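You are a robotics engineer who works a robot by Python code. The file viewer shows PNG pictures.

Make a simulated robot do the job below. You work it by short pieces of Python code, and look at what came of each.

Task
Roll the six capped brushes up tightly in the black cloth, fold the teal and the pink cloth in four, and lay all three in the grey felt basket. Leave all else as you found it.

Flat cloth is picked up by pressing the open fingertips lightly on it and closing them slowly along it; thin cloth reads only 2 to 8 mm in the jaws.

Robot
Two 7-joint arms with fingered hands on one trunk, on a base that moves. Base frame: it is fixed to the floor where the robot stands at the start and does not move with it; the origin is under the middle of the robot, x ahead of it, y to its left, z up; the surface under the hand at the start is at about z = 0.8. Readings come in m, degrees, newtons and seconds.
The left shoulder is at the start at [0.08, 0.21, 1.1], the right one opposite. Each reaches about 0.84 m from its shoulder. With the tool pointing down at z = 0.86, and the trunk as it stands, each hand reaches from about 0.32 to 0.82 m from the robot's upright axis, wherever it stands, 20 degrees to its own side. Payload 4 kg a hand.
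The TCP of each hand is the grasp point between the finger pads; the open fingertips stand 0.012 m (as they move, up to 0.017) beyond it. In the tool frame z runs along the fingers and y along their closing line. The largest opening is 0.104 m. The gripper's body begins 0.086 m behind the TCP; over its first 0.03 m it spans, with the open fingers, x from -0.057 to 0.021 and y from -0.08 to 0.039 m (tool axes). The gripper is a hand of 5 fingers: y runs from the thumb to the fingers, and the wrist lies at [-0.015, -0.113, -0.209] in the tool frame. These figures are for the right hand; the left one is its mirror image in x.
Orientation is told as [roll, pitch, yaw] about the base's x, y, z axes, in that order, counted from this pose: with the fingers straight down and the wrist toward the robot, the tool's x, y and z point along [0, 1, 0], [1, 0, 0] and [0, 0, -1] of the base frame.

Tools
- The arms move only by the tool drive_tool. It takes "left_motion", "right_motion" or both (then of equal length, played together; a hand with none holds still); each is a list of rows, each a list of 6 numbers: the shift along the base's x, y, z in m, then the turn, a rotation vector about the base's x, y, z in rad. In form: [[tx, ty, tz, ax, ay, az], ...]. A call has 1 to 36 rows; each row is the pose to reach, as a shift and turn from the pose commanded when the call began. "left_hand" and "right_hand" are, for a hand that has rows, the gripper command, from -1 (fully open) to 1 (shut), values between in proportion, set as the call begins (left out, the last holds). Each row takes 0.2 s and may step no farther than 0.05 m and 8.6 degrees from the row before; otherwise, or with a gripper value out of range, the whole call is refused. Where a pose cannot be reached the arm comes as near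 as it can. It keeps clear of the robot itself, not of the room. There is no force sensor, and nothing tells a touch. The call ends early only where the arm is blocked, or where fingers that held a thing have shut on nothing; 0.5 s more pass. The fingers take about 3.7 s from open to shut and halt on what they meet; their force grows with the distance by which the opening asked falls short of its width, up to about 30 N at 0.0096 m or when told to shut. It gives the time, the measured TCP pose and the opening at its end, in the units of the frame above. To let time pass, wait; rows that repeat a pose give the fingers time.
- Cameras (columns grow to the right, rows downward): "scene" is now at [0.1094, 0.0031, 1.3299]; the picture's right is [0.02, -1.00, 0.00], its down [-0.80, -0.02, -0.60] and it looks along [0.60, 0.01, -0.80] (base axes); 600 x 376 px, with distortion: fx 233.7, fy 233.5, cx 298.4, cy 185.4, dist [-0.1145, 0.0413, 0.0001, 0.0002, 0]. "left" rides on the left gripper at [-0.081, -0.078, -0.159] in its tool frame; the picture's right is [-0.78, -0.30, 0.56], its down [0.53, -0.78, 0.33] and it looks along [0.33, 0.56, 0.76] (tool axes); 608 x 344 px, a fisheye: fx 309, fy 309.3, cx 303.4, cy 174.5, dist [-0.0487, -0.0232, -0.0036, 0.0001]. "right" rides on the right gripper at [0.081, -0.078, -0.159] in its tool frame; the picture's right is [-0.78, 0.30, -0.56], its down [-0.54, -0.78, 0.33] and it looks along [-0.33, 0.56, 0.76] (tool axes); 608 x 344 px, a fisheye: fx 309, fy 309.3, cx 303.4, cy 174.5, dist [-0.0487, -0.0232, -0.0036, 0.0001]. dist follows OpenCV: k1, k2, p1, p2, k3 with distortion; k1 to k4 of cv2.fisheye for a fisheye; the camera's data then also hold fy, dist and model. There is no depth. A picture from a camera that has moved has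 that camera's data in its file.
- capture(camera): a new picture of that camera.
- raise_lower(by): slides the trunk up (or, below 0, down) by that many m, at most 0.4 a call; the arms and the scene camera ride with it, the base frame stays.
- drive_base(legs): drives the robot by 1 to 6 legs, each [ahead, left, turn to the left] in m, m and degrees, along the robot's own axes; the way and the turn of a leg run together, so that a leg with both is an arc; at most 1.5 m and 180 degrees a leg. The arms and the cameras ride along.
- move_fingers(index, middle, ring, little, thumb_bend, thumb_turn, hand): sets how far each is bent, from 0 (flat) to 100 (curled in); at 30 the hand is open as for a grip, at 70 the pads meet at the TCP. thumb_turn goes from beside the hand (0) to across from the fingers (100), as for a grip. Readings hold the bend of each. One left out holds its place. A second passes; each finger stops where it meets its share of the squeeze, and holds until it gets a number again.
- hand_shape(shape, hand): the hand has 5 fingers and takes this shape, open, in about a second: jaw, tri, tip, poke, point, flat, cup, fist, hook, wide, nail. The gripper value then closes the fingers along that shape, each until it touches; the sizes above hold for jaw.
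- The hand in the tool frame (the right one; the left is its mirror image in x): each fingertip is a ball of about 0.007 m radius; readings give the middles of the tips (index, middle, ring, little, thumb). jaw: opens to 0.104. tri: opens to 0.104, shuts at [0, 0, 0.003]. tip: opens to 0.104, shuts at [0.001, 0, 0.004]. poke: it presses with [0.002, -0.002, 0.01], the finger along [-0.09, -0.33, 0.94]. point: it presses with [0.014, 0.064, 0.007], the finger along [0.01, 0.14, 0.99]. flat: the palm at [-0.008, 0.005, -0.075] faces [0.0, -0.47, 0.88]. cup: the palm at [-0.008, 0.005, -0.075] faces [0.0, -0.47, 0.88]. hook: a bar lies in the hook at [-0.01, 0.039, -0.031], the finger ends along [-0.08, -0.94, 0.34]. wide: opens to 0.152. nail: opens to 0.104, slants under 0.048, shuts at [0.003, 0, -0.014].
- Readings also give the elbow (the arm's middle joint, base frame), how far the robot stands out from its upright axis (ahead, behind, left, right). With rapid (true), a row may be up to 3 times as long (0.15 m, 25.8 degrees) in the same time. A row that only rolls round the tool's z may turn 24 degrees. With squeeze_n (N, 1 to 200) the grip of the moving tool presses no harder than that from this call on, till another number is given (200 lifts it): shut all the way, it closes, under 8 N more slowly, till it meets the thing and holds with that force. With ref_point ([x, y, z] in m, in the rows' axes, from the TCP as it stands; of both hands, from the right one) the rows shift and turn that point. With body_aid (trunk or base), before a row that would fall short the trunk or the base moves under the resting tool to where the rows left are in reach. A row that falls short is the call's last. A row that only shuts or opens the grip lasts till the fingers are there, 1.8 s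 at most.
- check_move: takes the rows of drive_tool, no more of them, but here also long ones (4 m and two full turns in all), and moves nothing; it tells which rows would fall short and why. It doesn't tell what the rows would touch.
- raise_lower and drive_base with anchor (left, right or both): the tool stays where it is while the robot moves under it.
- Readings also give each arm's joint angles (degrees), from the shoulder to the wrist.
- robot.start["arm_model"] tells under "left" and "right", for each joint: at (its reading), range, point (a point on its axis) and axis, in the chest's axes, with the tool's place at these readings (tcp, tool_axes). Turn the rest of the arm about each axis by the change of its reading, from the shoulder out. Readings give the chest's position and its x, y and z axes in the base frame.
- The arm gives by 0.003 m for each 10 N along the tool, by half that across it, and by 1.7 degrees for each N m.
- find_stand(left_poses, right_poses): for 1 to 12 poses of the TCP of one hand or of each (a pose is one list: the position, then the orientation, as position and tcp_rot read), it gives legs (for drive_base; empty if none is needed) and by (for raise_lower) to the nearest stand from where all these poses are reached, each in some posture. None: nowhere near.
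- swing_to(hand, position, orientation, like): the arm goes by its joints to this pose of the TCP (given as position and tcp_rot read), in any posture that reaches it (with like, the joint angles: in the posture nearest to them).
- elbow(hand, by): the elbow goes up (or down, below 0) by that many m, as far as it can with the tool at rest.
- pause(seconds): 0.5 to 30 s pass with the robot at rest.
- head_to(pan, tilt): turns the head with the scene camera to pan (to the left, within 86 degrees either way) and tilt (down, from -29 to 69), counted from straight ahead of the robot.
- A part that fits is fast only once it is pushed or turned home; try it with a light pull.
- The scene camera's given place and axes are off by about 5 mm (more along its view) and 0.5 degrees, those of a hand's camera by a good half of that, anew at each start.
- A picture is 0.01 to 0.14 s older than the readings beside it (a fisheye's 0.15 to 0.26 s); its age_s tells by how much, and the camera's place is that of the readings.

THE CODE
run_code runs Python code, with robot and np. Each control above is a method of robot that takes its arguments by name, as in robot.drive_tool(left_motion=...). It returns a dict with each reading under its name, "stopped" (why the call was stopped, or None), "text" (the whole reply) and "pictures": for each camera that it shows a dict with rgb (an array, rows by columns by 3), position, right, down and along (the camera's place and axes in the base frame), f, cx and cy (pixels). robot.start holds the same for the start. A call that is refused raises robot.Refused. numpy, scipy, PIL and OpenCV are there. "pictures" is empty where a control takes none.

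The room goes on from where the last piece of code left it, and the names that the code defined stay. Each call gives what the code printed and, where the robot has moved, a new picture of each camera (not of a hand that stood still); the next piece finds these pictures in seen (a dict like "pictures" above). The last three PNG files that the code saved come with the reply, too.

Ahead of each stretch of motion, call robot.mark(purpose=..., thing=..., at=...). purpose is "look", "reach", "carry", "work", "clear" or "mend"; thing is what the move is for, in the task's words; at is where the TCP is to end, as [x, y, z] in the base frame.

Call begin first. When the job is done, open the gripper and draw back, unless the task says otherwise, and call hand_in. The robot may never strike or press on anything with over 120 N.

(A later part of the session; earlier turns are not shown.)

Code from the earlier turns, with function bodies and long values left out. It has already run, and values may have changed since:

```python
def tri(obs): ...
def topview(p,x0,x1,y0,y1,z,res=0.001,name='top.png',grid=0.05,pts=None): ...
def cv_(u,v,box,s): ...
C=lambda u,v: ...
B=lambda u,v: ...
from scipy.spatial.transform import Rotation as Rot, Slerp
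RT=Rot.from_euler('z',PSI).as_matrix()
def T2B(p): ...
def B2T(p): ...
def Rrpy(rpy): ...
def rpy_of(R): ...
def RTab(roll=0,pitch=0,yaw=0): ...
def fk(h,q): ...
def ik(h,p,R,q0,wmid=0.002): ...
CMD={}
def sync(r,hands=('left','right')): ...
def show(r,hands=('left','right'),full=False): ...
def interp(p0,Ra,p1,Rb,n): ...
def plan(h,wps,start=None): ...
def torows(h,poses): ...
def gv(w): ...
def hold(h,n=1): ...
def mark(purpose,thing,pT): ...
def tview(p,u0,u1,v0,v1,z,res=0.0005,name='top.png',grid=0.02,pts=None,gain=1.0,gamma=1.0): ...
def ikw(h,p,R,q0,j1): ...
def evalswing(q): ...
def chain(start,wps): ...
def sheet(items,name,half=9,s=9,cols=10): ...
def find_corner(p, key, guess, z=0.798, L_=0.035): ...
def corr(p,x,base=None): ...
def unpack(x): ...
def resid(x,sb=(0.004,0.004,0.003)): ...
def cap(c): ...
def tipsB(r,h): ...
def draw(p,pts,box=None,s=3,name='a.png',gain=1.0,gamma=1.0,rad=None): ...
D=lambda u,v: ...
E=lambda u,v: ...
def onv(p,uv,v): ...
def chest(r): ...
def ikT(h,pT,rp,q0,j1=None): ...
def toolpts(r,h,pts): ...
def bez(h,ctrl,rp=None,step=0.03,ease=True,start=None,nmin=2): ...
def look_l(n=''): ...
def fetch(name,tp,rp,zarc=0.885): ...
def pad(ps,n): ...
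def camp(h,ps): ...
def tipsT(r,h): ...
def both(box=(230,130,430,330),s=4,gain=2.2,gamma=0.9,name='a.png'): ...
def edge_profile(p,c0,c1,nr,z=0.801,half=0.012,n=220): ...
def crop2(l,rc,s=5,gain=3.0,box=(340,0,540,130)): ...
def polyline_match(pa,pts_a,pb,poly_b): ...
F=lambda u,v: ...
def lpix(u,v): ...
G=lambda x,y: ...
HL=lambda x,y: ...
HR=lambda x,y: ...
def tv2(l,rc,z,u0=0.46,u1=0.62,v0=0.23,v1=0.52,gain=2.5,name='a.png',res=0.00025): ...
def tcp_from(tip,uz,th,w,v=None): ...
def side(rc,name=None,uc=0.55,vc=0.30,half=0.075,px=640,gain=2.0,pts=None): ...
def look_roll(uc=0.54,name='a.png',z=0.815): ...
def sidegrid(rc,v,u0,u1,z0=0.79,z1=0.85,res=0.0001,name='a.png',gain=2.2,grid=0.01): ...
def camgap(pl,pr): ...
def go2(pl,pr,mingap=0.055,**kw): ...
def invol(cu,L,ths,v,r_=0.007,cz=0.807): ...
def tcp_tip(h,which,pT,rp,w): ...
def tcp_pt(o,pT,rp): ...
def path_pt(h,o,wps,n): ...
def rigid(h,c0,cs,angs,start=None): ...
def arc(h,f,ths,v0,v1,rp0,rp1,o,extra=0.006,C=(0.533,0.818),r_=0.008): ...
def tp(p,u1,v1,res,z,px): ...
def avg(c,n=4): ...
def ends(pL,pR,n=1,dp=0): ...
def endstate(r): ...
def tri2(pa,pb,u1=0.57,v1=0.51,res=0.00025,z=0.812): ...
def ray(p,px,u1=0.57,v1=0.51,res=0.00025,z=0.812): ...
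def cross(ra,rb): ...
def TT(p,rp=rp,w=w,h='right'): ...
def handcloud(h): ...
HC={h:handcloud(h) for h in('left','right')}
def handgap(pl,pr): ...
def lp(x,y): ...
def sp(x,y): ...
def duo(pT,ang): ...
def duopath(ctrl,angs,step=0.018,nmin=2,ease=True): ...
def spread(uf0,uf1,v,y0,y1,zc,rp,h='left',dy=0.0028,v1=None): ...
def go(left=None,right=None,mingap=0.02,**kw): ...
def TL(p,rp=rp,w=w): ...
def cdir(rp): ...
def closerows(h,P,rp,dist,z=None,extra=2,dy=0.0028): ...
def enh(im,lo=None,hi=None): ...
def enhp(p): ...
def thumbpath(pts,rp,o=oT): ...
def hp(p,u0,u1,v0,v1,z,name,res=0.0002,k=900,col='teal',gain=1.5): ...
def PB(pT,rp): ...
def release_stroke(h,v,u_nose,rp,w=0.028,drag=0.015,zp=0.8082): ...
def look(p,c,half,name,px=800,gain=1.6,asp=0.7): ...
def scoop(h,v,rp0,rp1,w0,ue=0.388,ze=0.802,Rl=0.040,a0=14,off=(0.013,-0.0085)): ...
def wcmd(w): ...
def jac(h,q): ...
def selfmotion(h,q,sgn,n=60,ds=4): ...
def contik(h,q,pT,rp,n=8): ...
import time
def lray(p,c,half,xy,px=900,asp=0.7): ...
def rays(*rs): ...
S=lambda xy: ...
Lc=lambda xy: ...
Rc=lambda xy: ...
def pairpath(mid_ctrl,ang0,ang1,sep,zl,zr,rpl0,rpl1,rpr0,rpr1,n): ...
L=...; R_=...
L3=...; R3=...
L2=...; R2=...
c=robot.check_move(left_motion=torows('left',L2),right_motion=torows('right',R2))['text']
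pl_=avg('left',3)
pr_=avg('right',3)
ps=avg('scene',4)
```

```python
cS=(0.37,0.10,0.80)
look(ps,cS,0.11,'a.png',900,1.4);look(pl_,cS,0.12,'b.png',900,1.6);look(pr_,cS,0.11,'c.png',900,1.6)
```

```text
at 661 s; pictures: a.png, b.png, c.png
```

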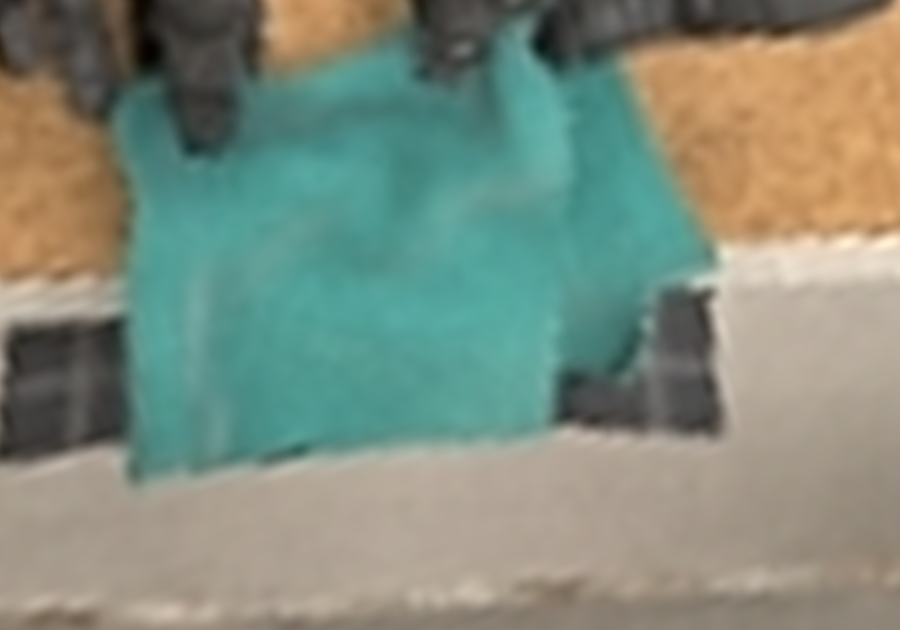

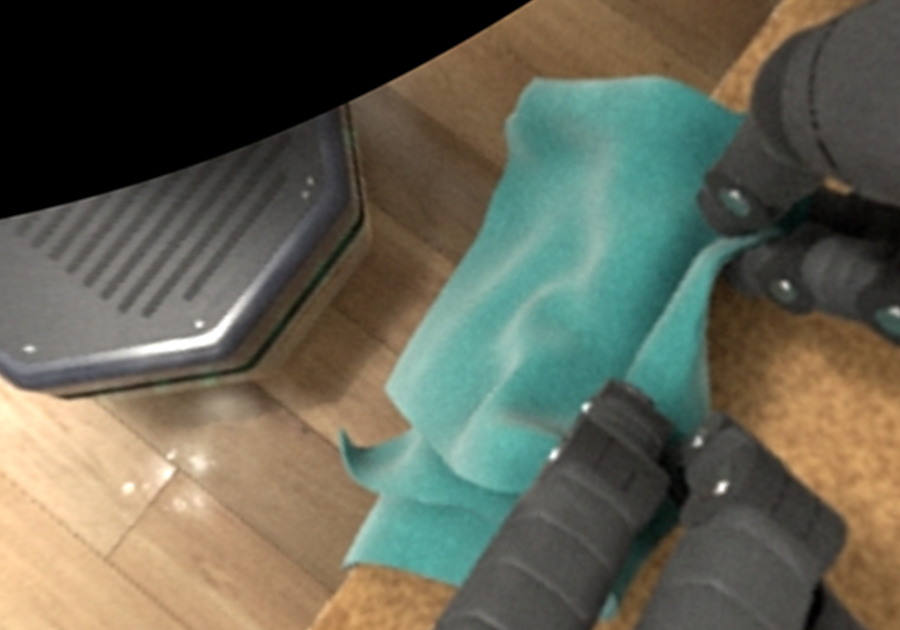

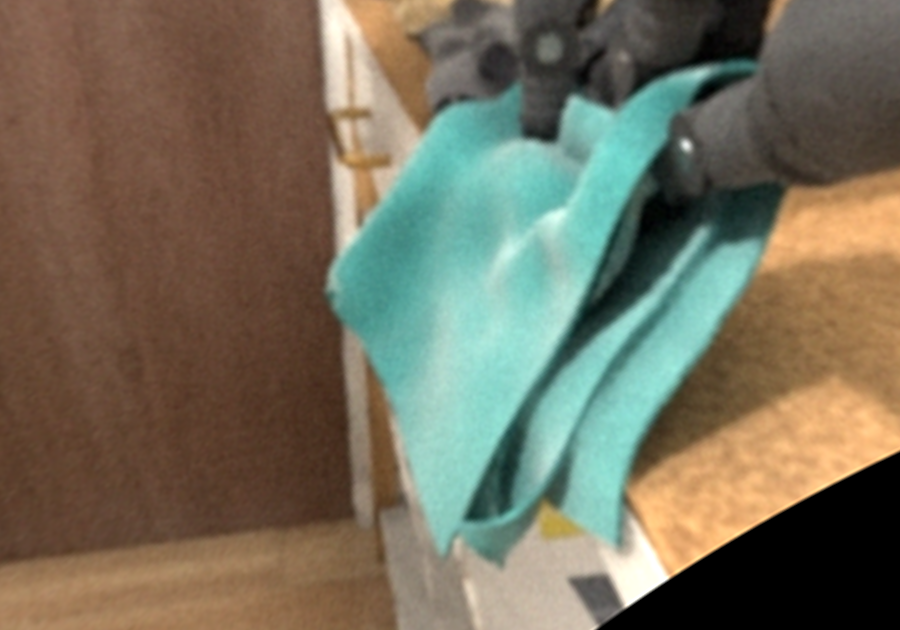

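```python
S=lambda xy:lray(ps,cS,0.11,xy);Lc=lambda xy:lray(pl_,cS,0.12,xy);Rc=lambda xy:lray(pr_,cS,0.11,xy)
print('top outer corner',rays(S((555,428)),Lc((387,388)),Rc((445,555))))
print('top crease end',rays(S((132,482)),Lc((533,80)),Rc((330,285))))
print('bottom inner corner',rays(S((622,378)),Lc((342,430)),Rc((462,527))))
print('bottom outer corner',rays(S((718,265)),Lc((345,565)),Rc((617,545))))
def RrollV(th,rp): return RT@Rot.from_euler('y',th,degrees=True).as_matrix()@RT.T@RTab(*rp)
for th in (0,30,45,60):
    R=RrollV(th,(0,-46,88));W=B2T(T2B((0.45,0.083,0.835))+HC['right']@R.T);W=W[np.linalg.norm(HC['right']-[0,-0.03,0],axis=1)>0.03]
    print(th,rpy_of(RT.T@R).round(1),W[W[:,2].argsort()[:2]].round(3).tolist())
```

```text
top outer corner (array([0.3633, 0.0737, 0.7477]), [0.0007, 0.0009, 0.0002])
top crease end (array([0.3446, 0.1805, 0.7718]), [0.0005, 0.0008, 0.001])
bottom inner corner (array([0.3632, 0.0566, 0.7723]), [0.0006, 0.0009, 0.0006])
bottom outer corner (array([0.3868, 0.0301, 0.7865]), [0.0005, 0.0005, 0.0001])
0 [  0. -46.  88.] [[0.446, 0.024, 0.816], [0.451, 0.028, 0.816]]
30 [ 39.1 -37.7  61.3] [[0.449, 0.027, 0.818], [0.441, 0.028, 0.818]]
45 [ 54.2 -29.4  52.9] [[0.496, -0.046, 0.806], [0.496, -0.055, 0.808]]
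60 [ 66.9 -19.8  47.5] [[0.487, -0.046, 0.795], [0.487, -0.055, 0.797]]
at 661 s; pictures: none, as the robot has not moved
```

```python
def lowest(h,P_,excl=True):
    H=HC[h]
    if excl: H=H[np.linalg.norm(H-[0,-0.03,0],axis=1)>0.028]
    return np.array([(p+H@R.T)[:,2].min() for p,R in P_])
pl0=B2T(CMD['left'][0]);pr0=B2T(CMD['right'][0]);print(pl0,pr0)
for rp in ((58,-14,22),(62,-15,30),(60,-8,15)):
    R3=bez('right',[(0.428,0.083,0.853),(0.44,0.083,0.853),(0.452,0.084,0.846)],rp,0.02,nmin=12)
    L3=bez('left',[(0.428,0.1565,0.845),(0.44,0.1565,0.84),(0.452,0.1565,0.828)],(0,22,2),0.02,nmin=len(R3))
    print(rp,len(R3),lowest('right',R3).round(3),handgap(L3,R3).min().round(3),camgap(L3,R3).round(3))
    print(robot.check_move(left_motion=torows('left',L3),right_motion=torows('right',R3))['text'].split('\n')[0][:250])
```

```text
[0.42   0.1568 0.836 ] [0.42   0.0832 0.84  ]
(58, -14, 22) 12 [0.824 0.826 0.828 0.831 0.833 0.836 0.835 0.828 0.822 0.816 0.811 0.808] 0.038 0.136
every row is in reach
(62, -15, 30) 12 [0.824 0.826 0.828 0.831 0.833 0.836 0.834 0.827 0.821 0.815 0.81  0.807] 0.038 0.146
every row is in reach
(60, -8, 15) 12 [0.824 0.826 0.828 0.831 0.834 0.837 0.831 0.824 0.817 0.811 0.806 0.803] 0.039 0.127
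every row is in reach
at 661 s; pictures: scene
```

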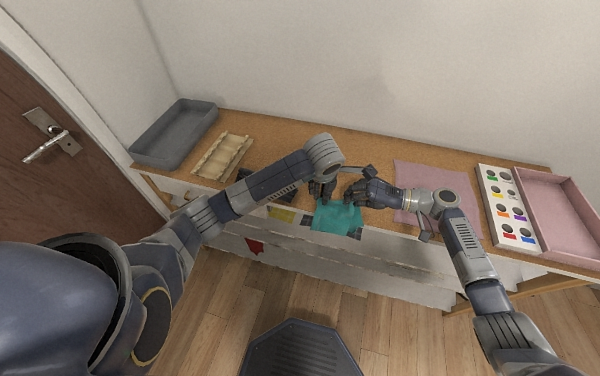

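```python
rpR=(58,-14,22)
R3=bez('right',[(0.426,0.083,0.846),(0.44,0.083,0.85),(0.452,0.0845,0.847)],rpR,0.02,nmin=11)
L3=bez('left',[(0.426,0.1565,0.838),(0.438,0.1565,0.836),(0.450,0.1565,0.832)],(0,22,2),0.02,nmin=len(R3))
print(lowest('right',R3).round(3))
r=go2(L3,R3)
time.sleep(0.3)
pl_=avg('left',3);pr_=avg('right',3);ps=avg('scene',4)
cS=(0.40,0.11,0.81)
look(ps,cS,0.11,'a.png',900,1.4);look(pl_,cS,0.12,'b.png',900,1.6);look(pr_,cS,0.11,'c.png',900,1.6)
```

```text
[0.824 0.825 0.827 0.829 0.831 0.834 0.828 0.822 0.816 0.812 0.809]
cam gap 0.135 11 11 every row is in reach
t 663.3 stopped: None
  left T [0.45   0.155  0.8325] rpy [ 0.1 22.   2. ] w 0.0 err mm [-0.  -1.5  0.5] q [12.2, 55.4, -59.5, 74.2, 35.8, -94.1, 46.3] elb [0.23 0.39 0.98]
  right T [0.4513 0.085  0.8471] rpy [ 58.3 -13.8  21.9] w 0.0 err mm [-0.7  0.5  0.1] q [46.0, 36.8, -70.4, 71.7, 107.2, -49.2, -22.5] elb [ 0.11 -0.24  0.92]
at 663 s; pictures: scene, right, left, a.png, b.png, c.png
```

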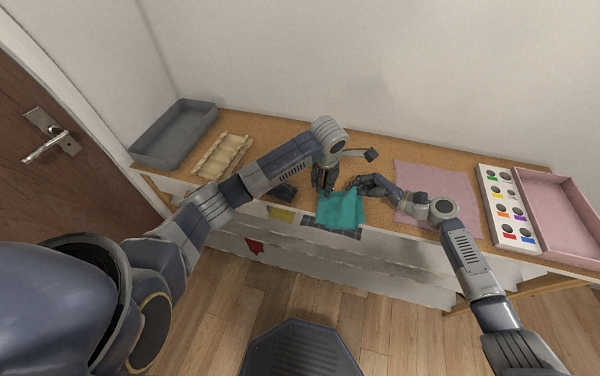

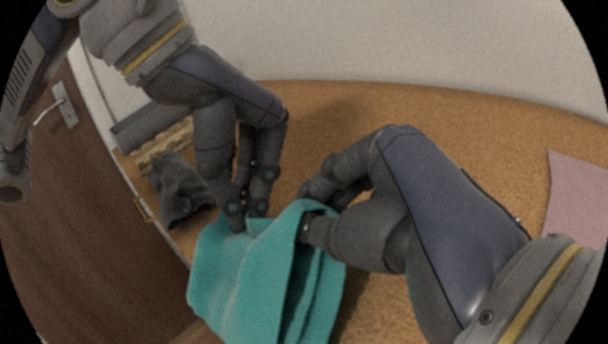

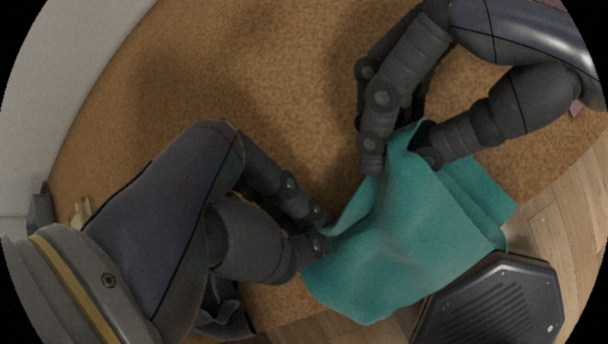

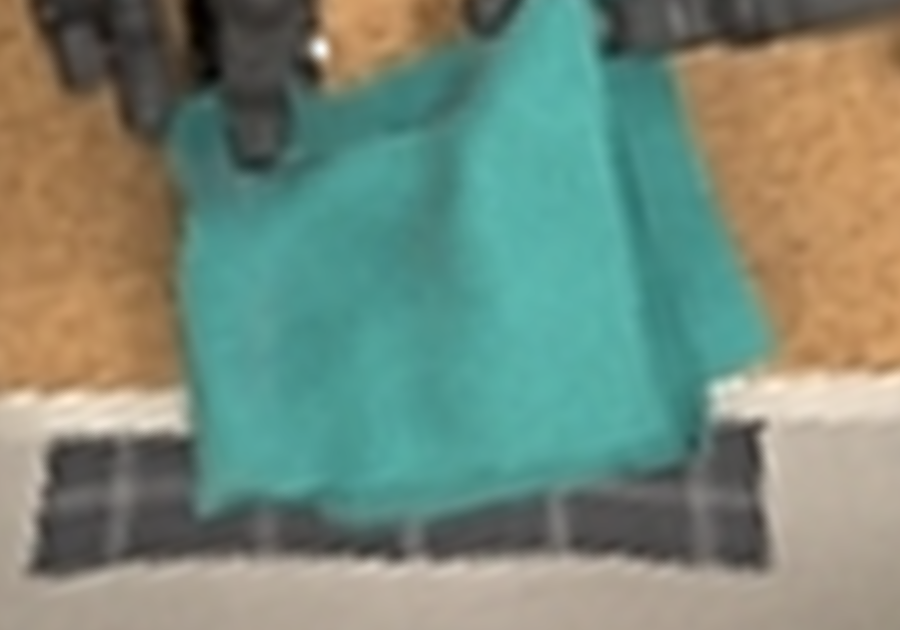

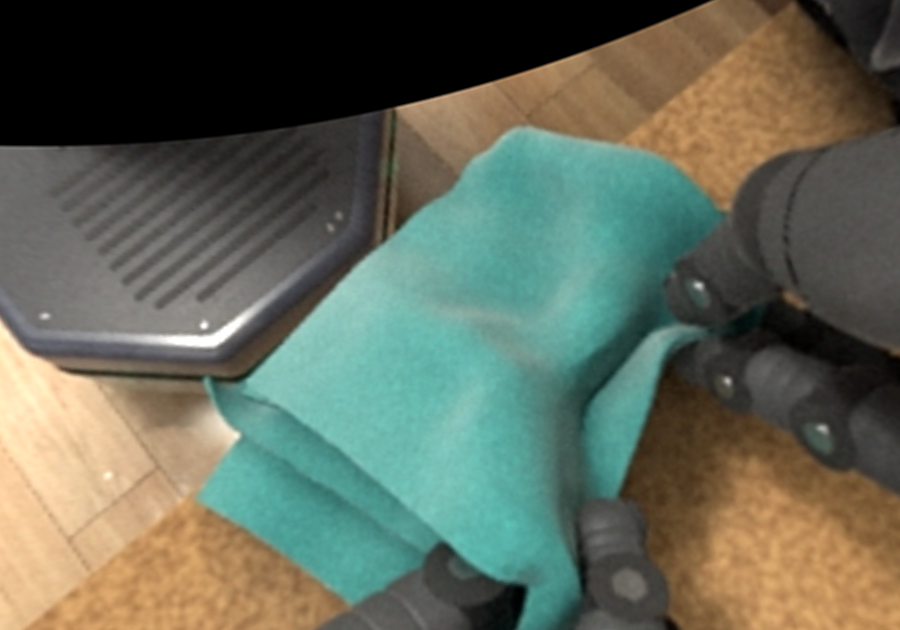

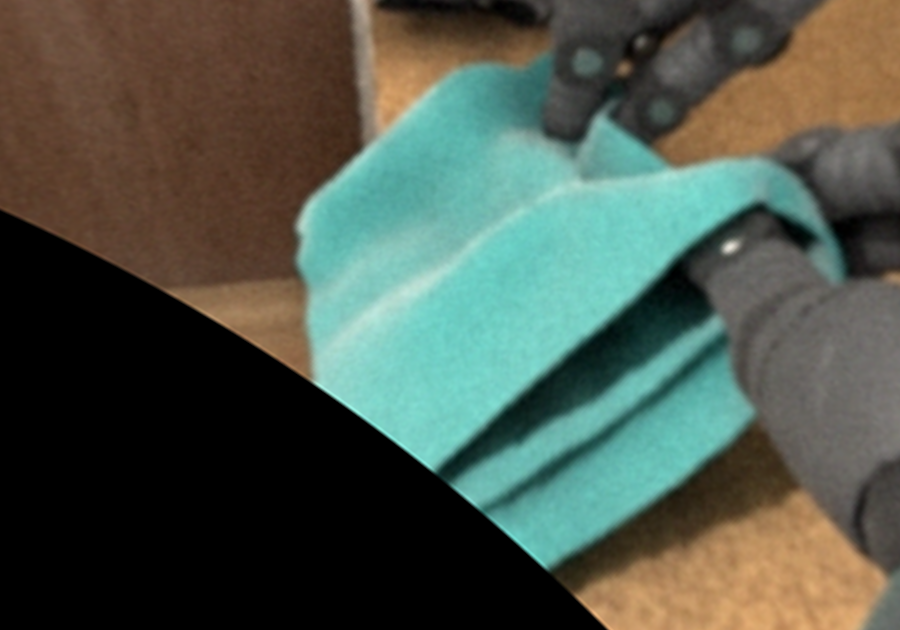

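```python
mark('clear','teal cloth',(0.445,0.02,0.865))
pr0=B2T(CMD['right'][0]);print(RT.T@CMD['right'][1])
Rr=plan('right',[((0.455,0.0845,0.845),rpR,0.01),((0.458,0.0845,0.845),rpR,0.01),((0.460,0.082,0.845),rpR,0.01),((0.459,0.072,0.846),rpR,0.02),((0.456,0.056,0.850),(55,-14,22),0.02),((0.453,0.038,0.857),(50,-14,22),0.02),((0.450,0.02,0.868),(45,-13,22),0.025)])
Ll=plan('left',[((0.452,0.156,0.827),(0,19,2),0.01),((0.455,0.156,0.822),(0,16,2),0.01),((0.456,0.156,0.820),(0,14,2),0.01)])
print(lowest('right',Rr).round(3))
r=go2(pad(Ll,len(Rr)),Rr,rw=0.018)
pl_=avg('left',3);pr_=avg('right',3);ps=avg('scene',4)
look(ps,cS,0.11,'a.png',900,1.4);look(pl_,cS,0.12,'b.png',900,1.6);look(pr_,cS,0.11,'c.png',900,1.6)
```

```text
[[-0.3887  0.8996 -0.1988]
 [ 0.4145  0.3635  0.8343]
 [ 0.8229  0.2419 -0.5142]]
[0.807 0.807 0.807 0.808 0.814 0.823 0.837]
cam gap 0.125 7 7 every row is in reach
t 666.0 stopped: None
  left T [0.4554 0.156  0.8198] rpy [-0.1 14.1  2. ] w 0.0 err mm [-0.6 -0.  -0.2] q [15.7, 51.8, -64.0, 80.0, 28.8, -88.5, 49.5] elb [0.22 0.4  0.97]
  right T [0.4495 0.02   0.8683] rpy [ 45.2 -13.   21.8] w 0.0183 err mm [-0.5  0.   0.3] q [58.0, 43.4, -76.5, 83.4, 95.0, -50.1, -11.6] elb [ 0.1  -0.28  0.94]
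at 666 s; pictures: scene, right, left, a.png, b.png, c.png
```

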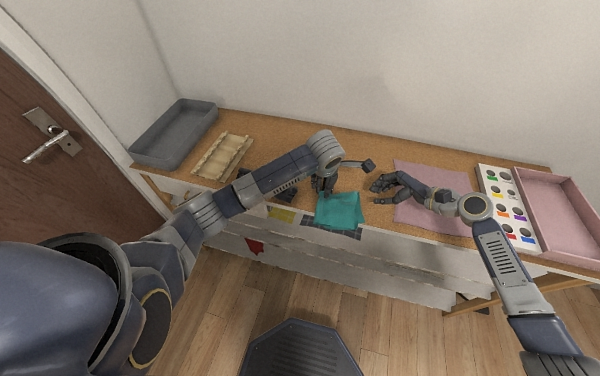

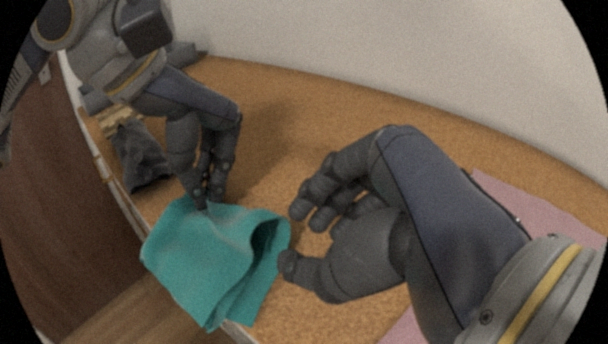

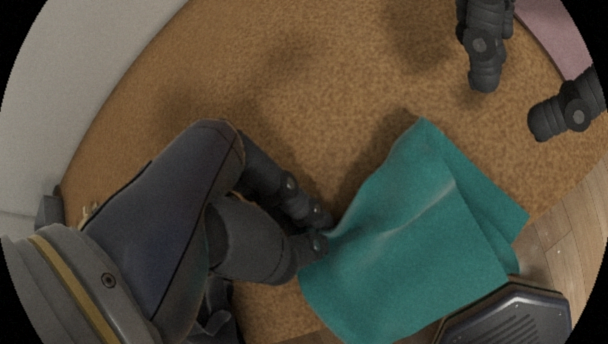

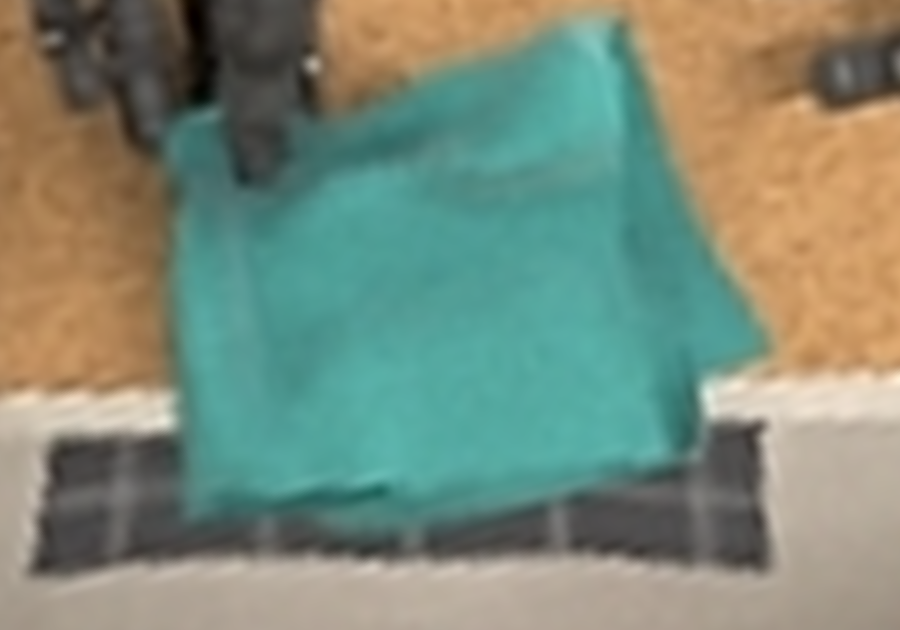

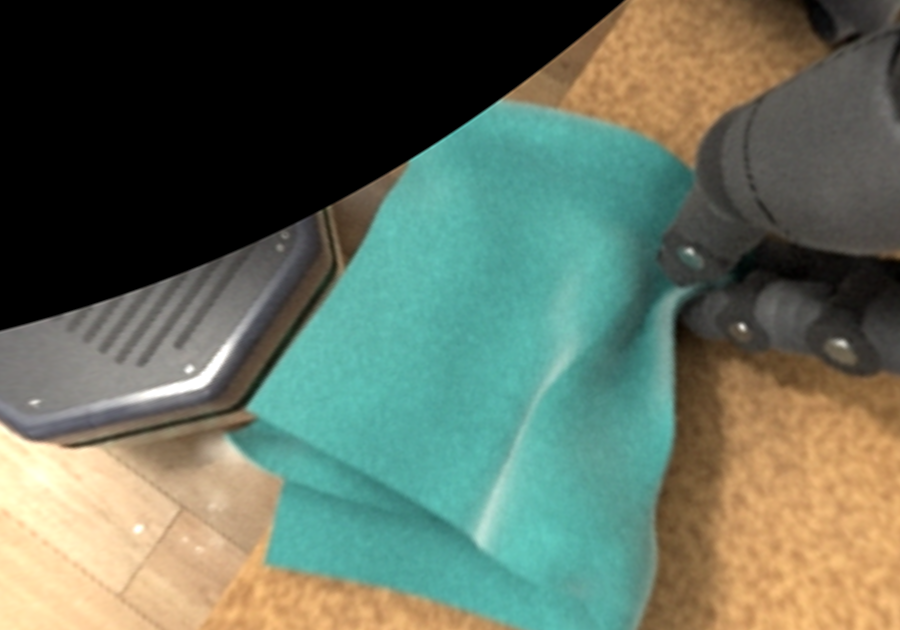

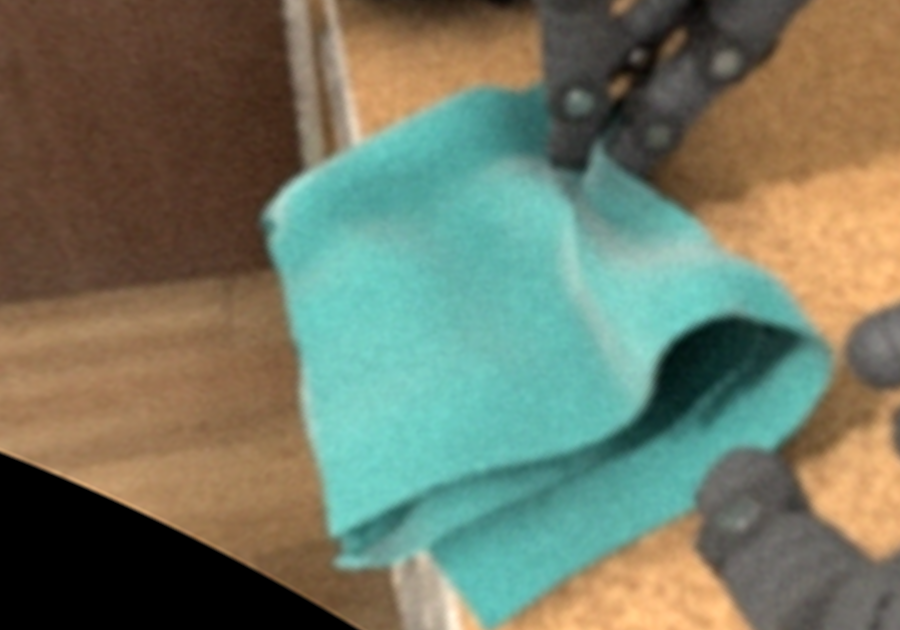

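```python
mark('clear','teal cloth',(0.53,0.092,0.875))
rel=plan('left',[((0.459,0.156,0.821),(0,13,2),0.01),((0.462,0.156,0.822),(0,12,2),0.01),((0.465,0.156,0.824),(0,11,2),0.01),((0.468,0.156,0.830),(0,10,2),0.01)])
rpLp=(-1,-1,-10);rpRp=(1,-1,10)
mvL=bez('left',[(0.473,0.156,0.87),(0.50,0.12,0.88),(0.535,0.092,0.875)],rpLp,0.03,start=rel[-1],nmin=6)
mvR=bez('right',[(0.46,-0.03,0.89),(0.50,-0.10,0.89),(0.535,-0.11,0.875)],rpRp,0.03,nmin=len(rel)+len(mvL)-1)
Lp=rel+mvL
print(handgap(Lp,mvR).round(3))
r=go2(Lp,mvR,lw=0.05,rw=0.05)
ps=avg('scene',4)
tview(ps,0.32,0.52,-0.02,0.26,0.806,0.0004,'a.png',0.02,gain=1.3)
tview(ps,0.36,0.72,-0.45,0.0,0.803,0.0006,'b.png',0.02,gain=1.3)
```

```text
[0.099 0.105 0.117 0.113 0.104 0.088 0.069 0.048 0.032 0.026]
cam gap 0.076 10 9 every row is in reach
t 668.7 stopped: None
  left T [0.5344 0.0911 0.8746] rpy [ -1.   -0.8 -10. ] w 0.0498 err mm [-0.6 -0.9 -0.4] q [7.0, 60.5, -62.4, 70.8, 27.7, -73.4, 42.8] elb [0.25 0.37 1.01]
  right T [ 0.5342 -0.11    0.8751] rpy [ 1.1 -0.8  9.9] w 0.0495 err mm [-0.8 -0.   0.1] q [48.3, 70.8, -84.0, 82.3, 54.7, -58.1, 27.4] elb [ 0.18 -0.33  1.06]
at 669 s; pictures: scene, right, left, a.png, b.png
```

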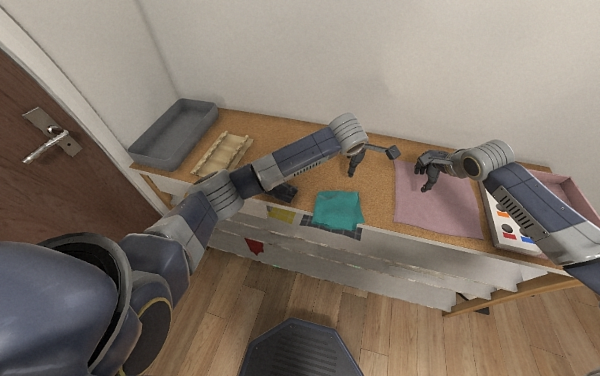

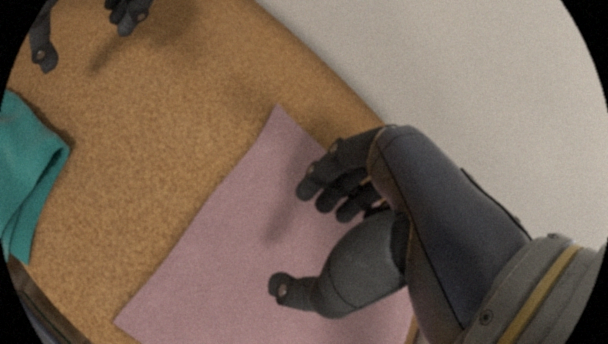

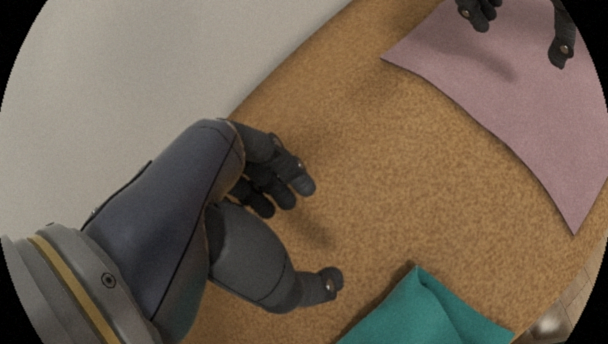

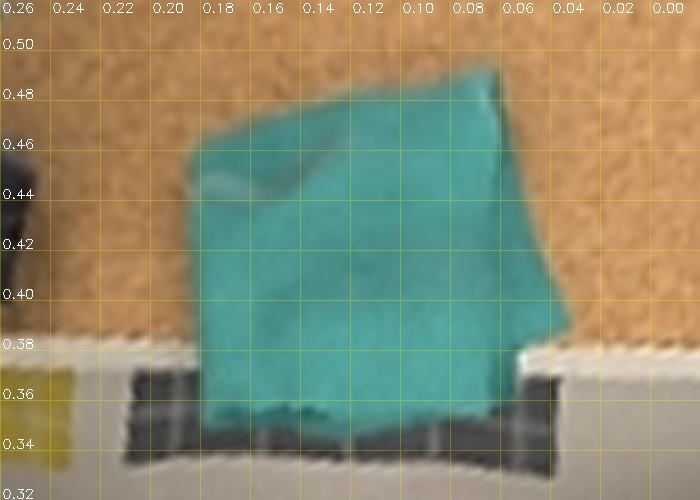

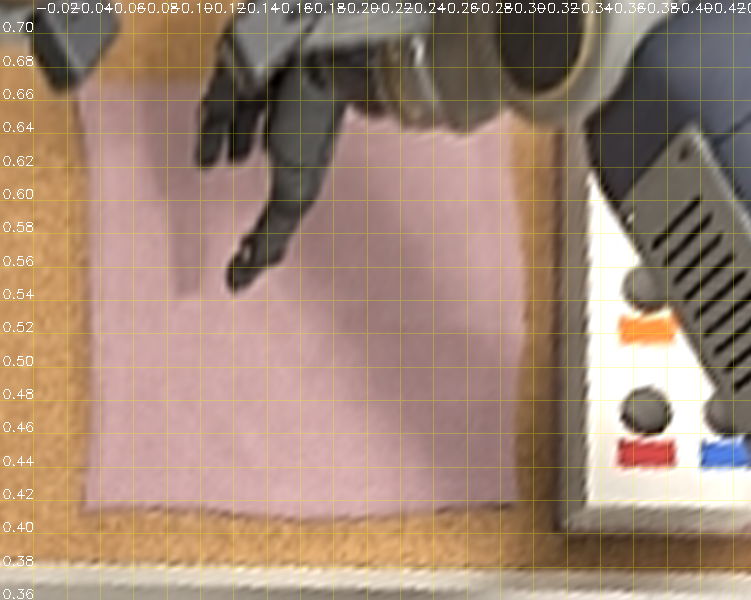

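```python
mark('reach','pink cloth',(0.547,-0.08,0.812))
r=robot.drive_base(legs=[[0.0,-0.172,0]]);sync(r);show(r)
print(r['robot x, y, heading'],B2T(np.array(r['robot x, y, heading'][:2]+[0])))
pl_=avg('left',3);pr_=avg('right',3);ps=avg('scene',4)
tview(pl_,0.36,0.72,-0.40,0.04,0.803,0.0006,'a.png',0.02,gain=1.3)
tview(pr_,0.36,0.72,-0.40,0.04,0.803,0.0006,'b.png',0.02,gain=1.3)
tview(ps,0.36,0.72,-0.40,0.04,0.803,0.0006,'c.png',0.02,gain=1.3)
print(tipsT(r,'left').round(4));print(tipsT(r,'right').round(4))
```

```text
t 670.8 stopped: None
  left T [ 0.5362 -0.0762  0.8749] rpy [ -1.   -0.8 -10. ] w 0.0498 err mm [0. 0. 0.] q [7.1, 60.5, -62.4, 70.9, 27.7, -73.4, 42.8] elb [0.25 0.2  1.01]
  right T [ 0.5359 -0.2783  0.8752] rpy [ 1.1 -0.8  9.9] w 0.0495 err mm [0. 0. 0.] q [48.4, 70.8, -84.0, 82.3, 54.7, -58.0, 27.3] elb [ 0.18 -0.49  1.06]
[-0.0823, -0.0508, -6.6] [-0.0754 -0.0606  0.    ]
[[ 0.5665 -0.0878  0.8716]
 [ 0.5693 -0.0709  0.8709]
 [ 0.5731 -0.0555  0.8743]
 [ 0.5771 -0.0403  0.8867]
 [ 0.5036 -0.0708  0.8726]]
[[ 0.5662 -0.2672  0.8722]
 [ 0.5699 -0.2844  0.8714]
 [ 0.5722 -0.3005  0.8734]
 [ 0.5779 -0.3144  0.8874]
 [ 0.5031 -0.2841  0.8716]]
at 671 s; pictures: scene, right, left, a.png, b.png, c.png
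```

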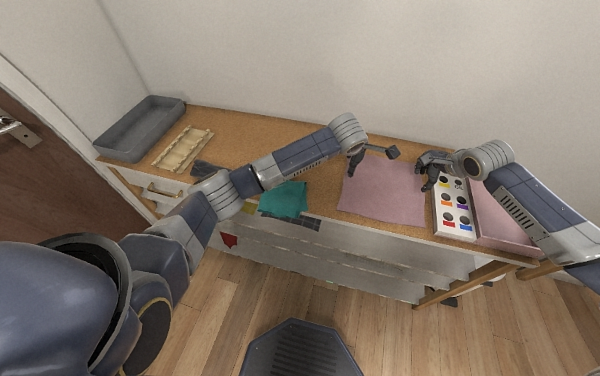

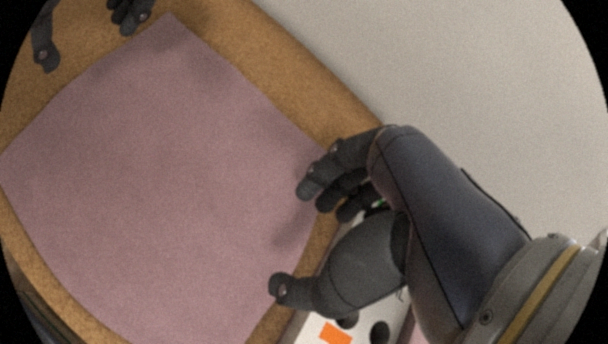

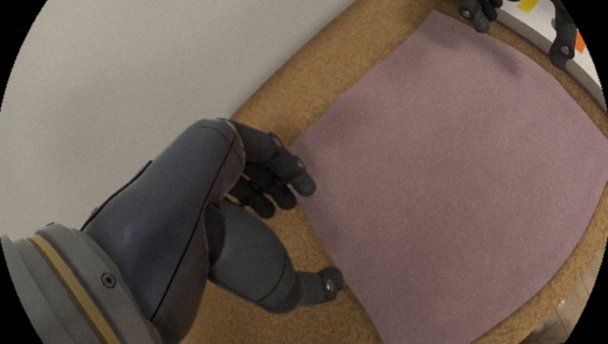

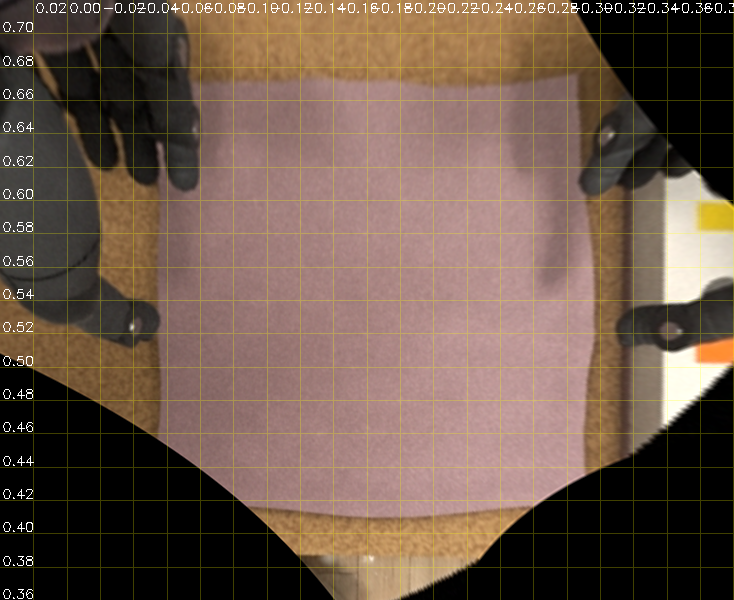

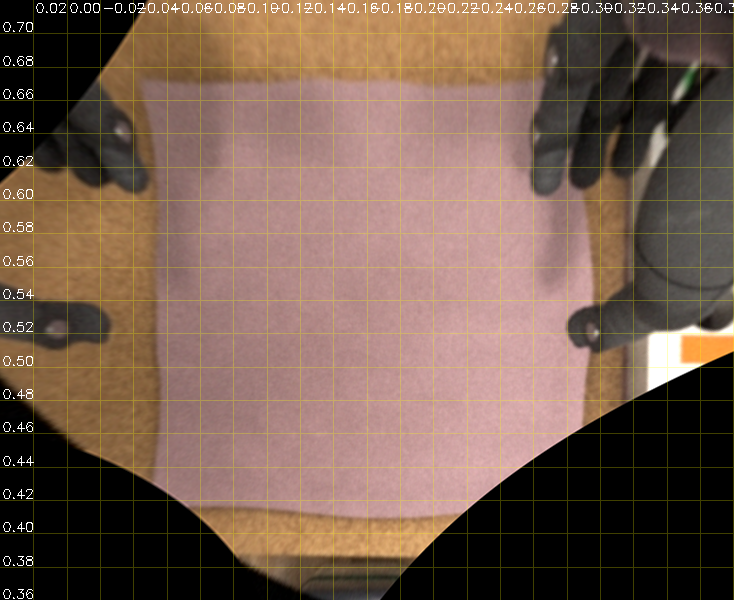

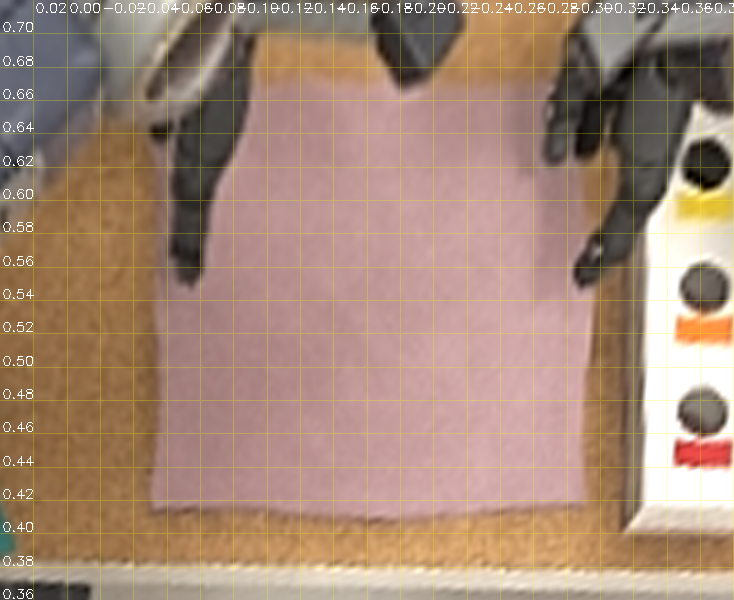

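```python
rpLp=(0.3,-1.7,-8);rpRp=(-0.3,-1.1,8)
PLp=np.array((0.544,-0.076,0.8110));PRp=np.array((0.544,-0.286,0.8115))
Ld=bez('left',[(PLp[0],PLp[1],0.85),(PLp[0],PLp[1],0.818)],rpLp,0.025,nmin=4);Ld+=plan('left',[(PLp,rpLp,0.004)],start=Ld[-1])
Rd=bez('right',[(PRp[0],PRp[1],0.85),(PRp[0],PRp[1],0.8185)],rpRp,0.025,nmin=4);Rd+=plan('right',[(PRp,rpRp,0.004)],start=Rd[-1])
r=go2(Ld,Rd)
print(tipsT(r,'left').round(4));print(tipsT(r,'right').round(4))
```

```text
cam gap 0.071 6 6 every row is in reach
t 672.2 stopped: None
  left T [ 0.5437 -0.076   0.8131] rpy [ 0.2 -1.8 -8.1] w 0.05 err mm [-0.3  0.   2.1] q [5.1, 55.4, -64.3, 64.3, 21.1, -65.6, 45.8] elb [0.24 0.19 0.98]
  right T [ 0.5438 -0.2857  0.8143] rpy [-0.3 -1.2  8. ] w 0.0502 err mm [-0.2  0.3  2.8] q [47.1, 65.1, -88.0, 76.4, 47.5, -51.4, 29.0] elb [ 0.18 -0.48  1.03]
[[ 0.5744 -0.0865  0.8102]
 [ 0.5766 -0.0695  0.8098]
 [ 0.5798 -0.0541  0.8136]
 [ 0.5831 -0.0389  0.8264]
 [ 0.5109 -0.0716  0.8103]]
[[ 0.5744 -0.2756  0.8113]
 [ 0.5777 -0.2919  0.8111]
 [ 0.5793 -0.3092  0.8134]
 [ 0.5844 -0.3229  0.8278]
 [ 0.5108 -0.2904  0.8105]]
at 672 s; pictures: scene, right, left
```

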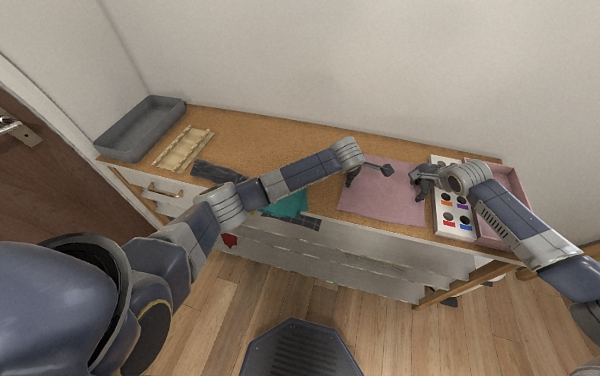

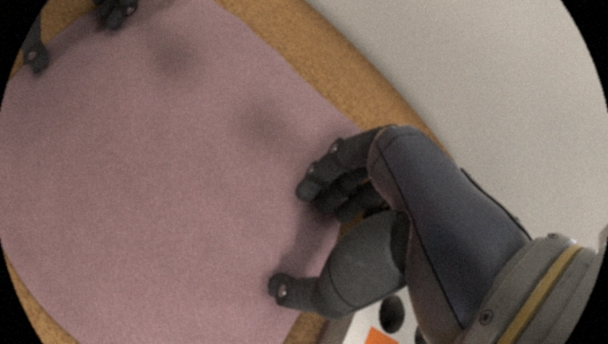

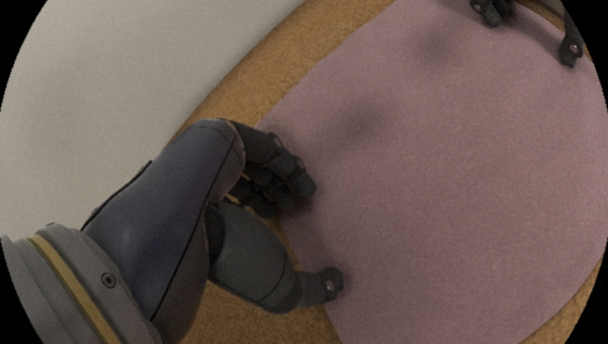

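```python
Lc_=plan('left',[(PLp+[0,0,0.0004],rpLp,0.01,2)]);Rc_=plan('right',[(PRp+[0,0,0.001],rpRp,0.01,2)])
r=go(left=Lc_,right=Rc_,lw=0,rw=0,squeeze_n=18,mingap=0.005)
print(tipsT(r,'left').round(4));print(tipsT(r,'right').round(4))
pl_=avg('left',3);pr_=avg('right',3)
look(pl_,(0.544,-0.10,0.81),0.08,'a.png',800,1.5);look(pr_,(0.544,-0.26,0.81),0.08,'b.png',800,1.5)
```

```text
t 675.3 stopped: None
  left T [ 0.5434 -0.0758  0.813 ] rpy [ 0.2 -1.7 -8. ] w 0.0 err mm [-0.6  0.2  1.6] q [5.0, 55.4, -64.3, 64.4, 21.1, -65.8, 45.8] elb [0.24 0.19 0.98]
  right T [ 0.5435 -0.2854  0.8143] rpy [-0.3 -1.2  8.1] w 0.0 err mm [-0.5  0.6  1.8] q [47.1, 65.1, -88.0, 76.5, 47.5, -51.5, 29.0] elb [ 0.18 -0.48  1.03]
[[ 0.5398 -0.0847  0.8102]
 [ 0.544  -0.0656  0.8091]
 [ 0.5463 -0.0499  0.8117]
 [ 0.5504 -0.0345  0.8255]
 [ 0.5272 -0.0742  0.8092]]
[[ 0.5411 -0.2782  0.811 ]
 [ 0.5431 -0.2977  0.8114]
 [ 0.5462 -0.3126  0.8149]
 [ 0.5515 -0.3273  0.8274]
 [ 0.5256 -0.2867  0.8119]]
at 675 s; pictures: scene, right, left, a.png, b.png
```

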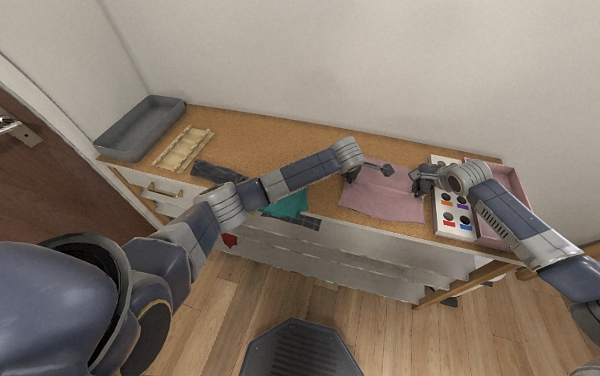

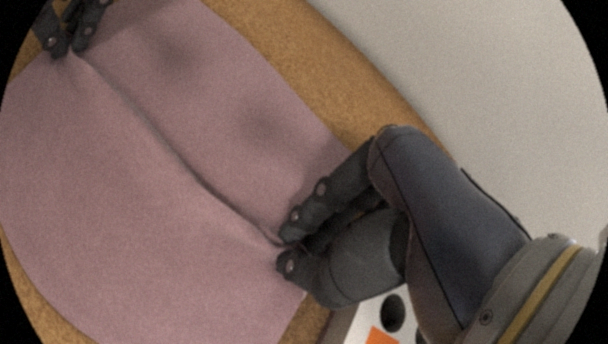

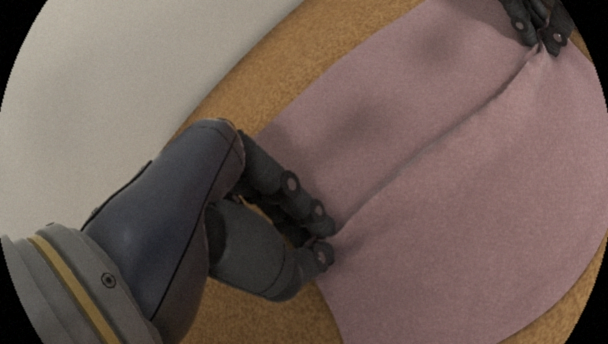

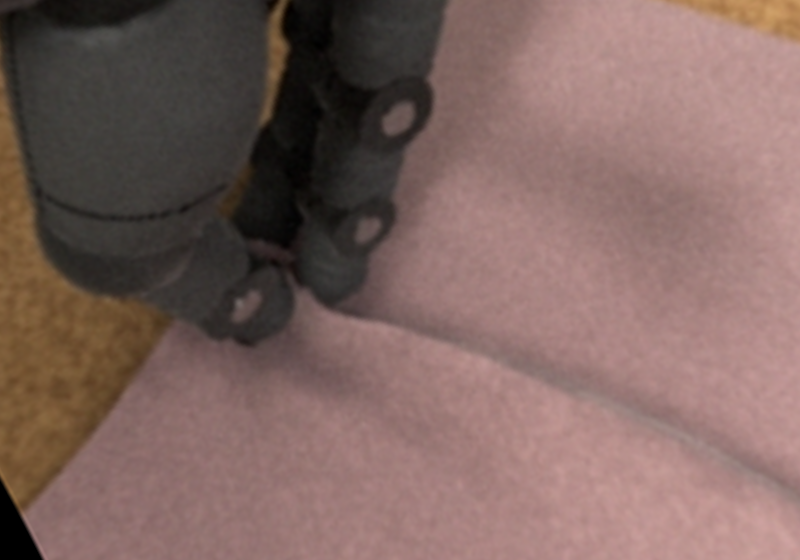

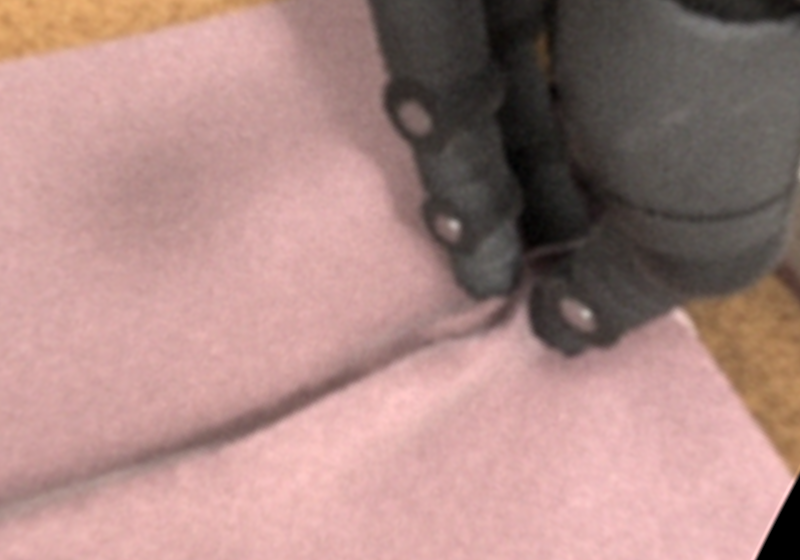

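```python
tview(pl_,0.38,0.70,-0.36,0.0,0.803,0.0005,'a.png',0.02,gain=1.3)
tview(pr_,0.38,0.70,-0.36,0.0,0.803,0.0005,'b.png',0.02,gain=1.3)
```

```text
at 675 s; pictures: a.png, b.png
```

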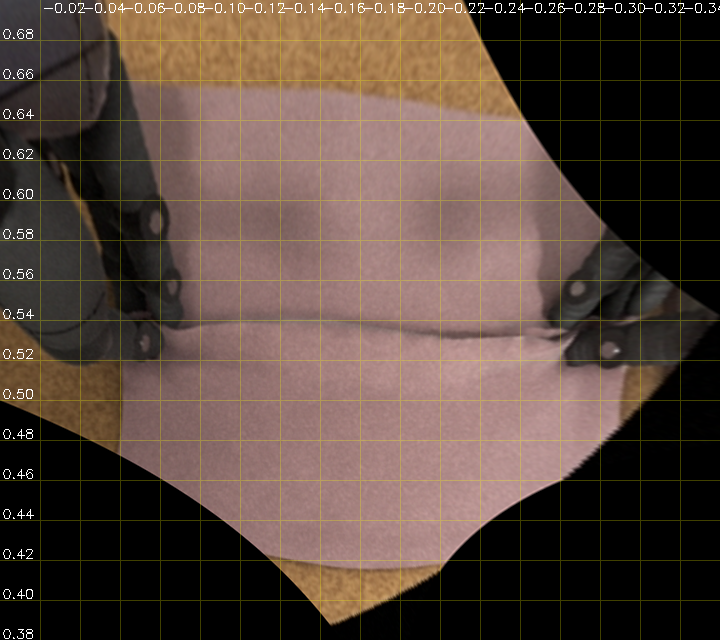

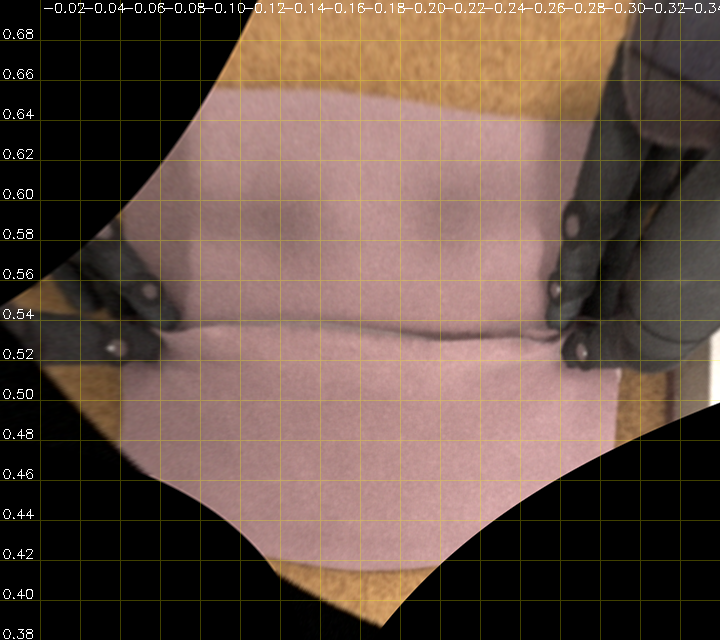

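```python
mark('work','pink cloth',(0.47,-0.17,0.945))
def both(ctrl,rpl,rpr,vl,vr,step=0.03,nmin=2,dzl=0,dzr=0,dul=0,dur=0):
    L=bez('left',[(c[0]+dul,c[1]+vl,c[2]+dzl) for c in ctrl],rpl,step,nmin=nmin)
    R_=bez('right',[(c[0]+dur,c[1]+vr,c[2]+dzr) for c in ctrl],rpr,step,nmin=len(L))
    if len(R_)>len(L): L=bez('left',[(c[0]+dul,c[1]+vl,c[2]+dzl) for c in ctrl],rpl,step,nmin=len(R_))
    return L,R_
L,R_=both([(0.544,-0.181,0.85),(0.54,-0.178,0.93),(0.50,-0.165,0.95)],(-3,-3,-8),(3,-3,8),0.1045,-0.1045,0.025)
r=go2(L,R_,)
time.sleep(0.5)
pl_=avg('left',3);pr_=avg('right',3);ps=avg('scene',4)
look(ps,(0.5,-0.165,0.88),0.17,'a.png',900,1.4)
```

```text
cam gap 0.072 8 8 every row is in reach
t 677.4 stopped: None
  left T [ 0.4997 -0.0598  0.9497] rpy [-3.2 -2.9 -7.9] w 0.0 err mm [-0.3  0.7 -0.3] q [11.5, 62.4, -58.4, 86.3, 28.8, -86.0, 46.0] elb [0.25 0.22 1.01]
  right T [ 0.4994 -0.2694  0.9503] rpy [ 2.8 -2.9  7.8] w 0.0 err mm [-0.6  0.1  0.3] q [53.1, 76.0, -78.6, 95.5, 57.1, -67.2, 34.9] elb [ 0.17 -0.51  1.08]
at 679 s; pictures: scene, right, left, a.png
```

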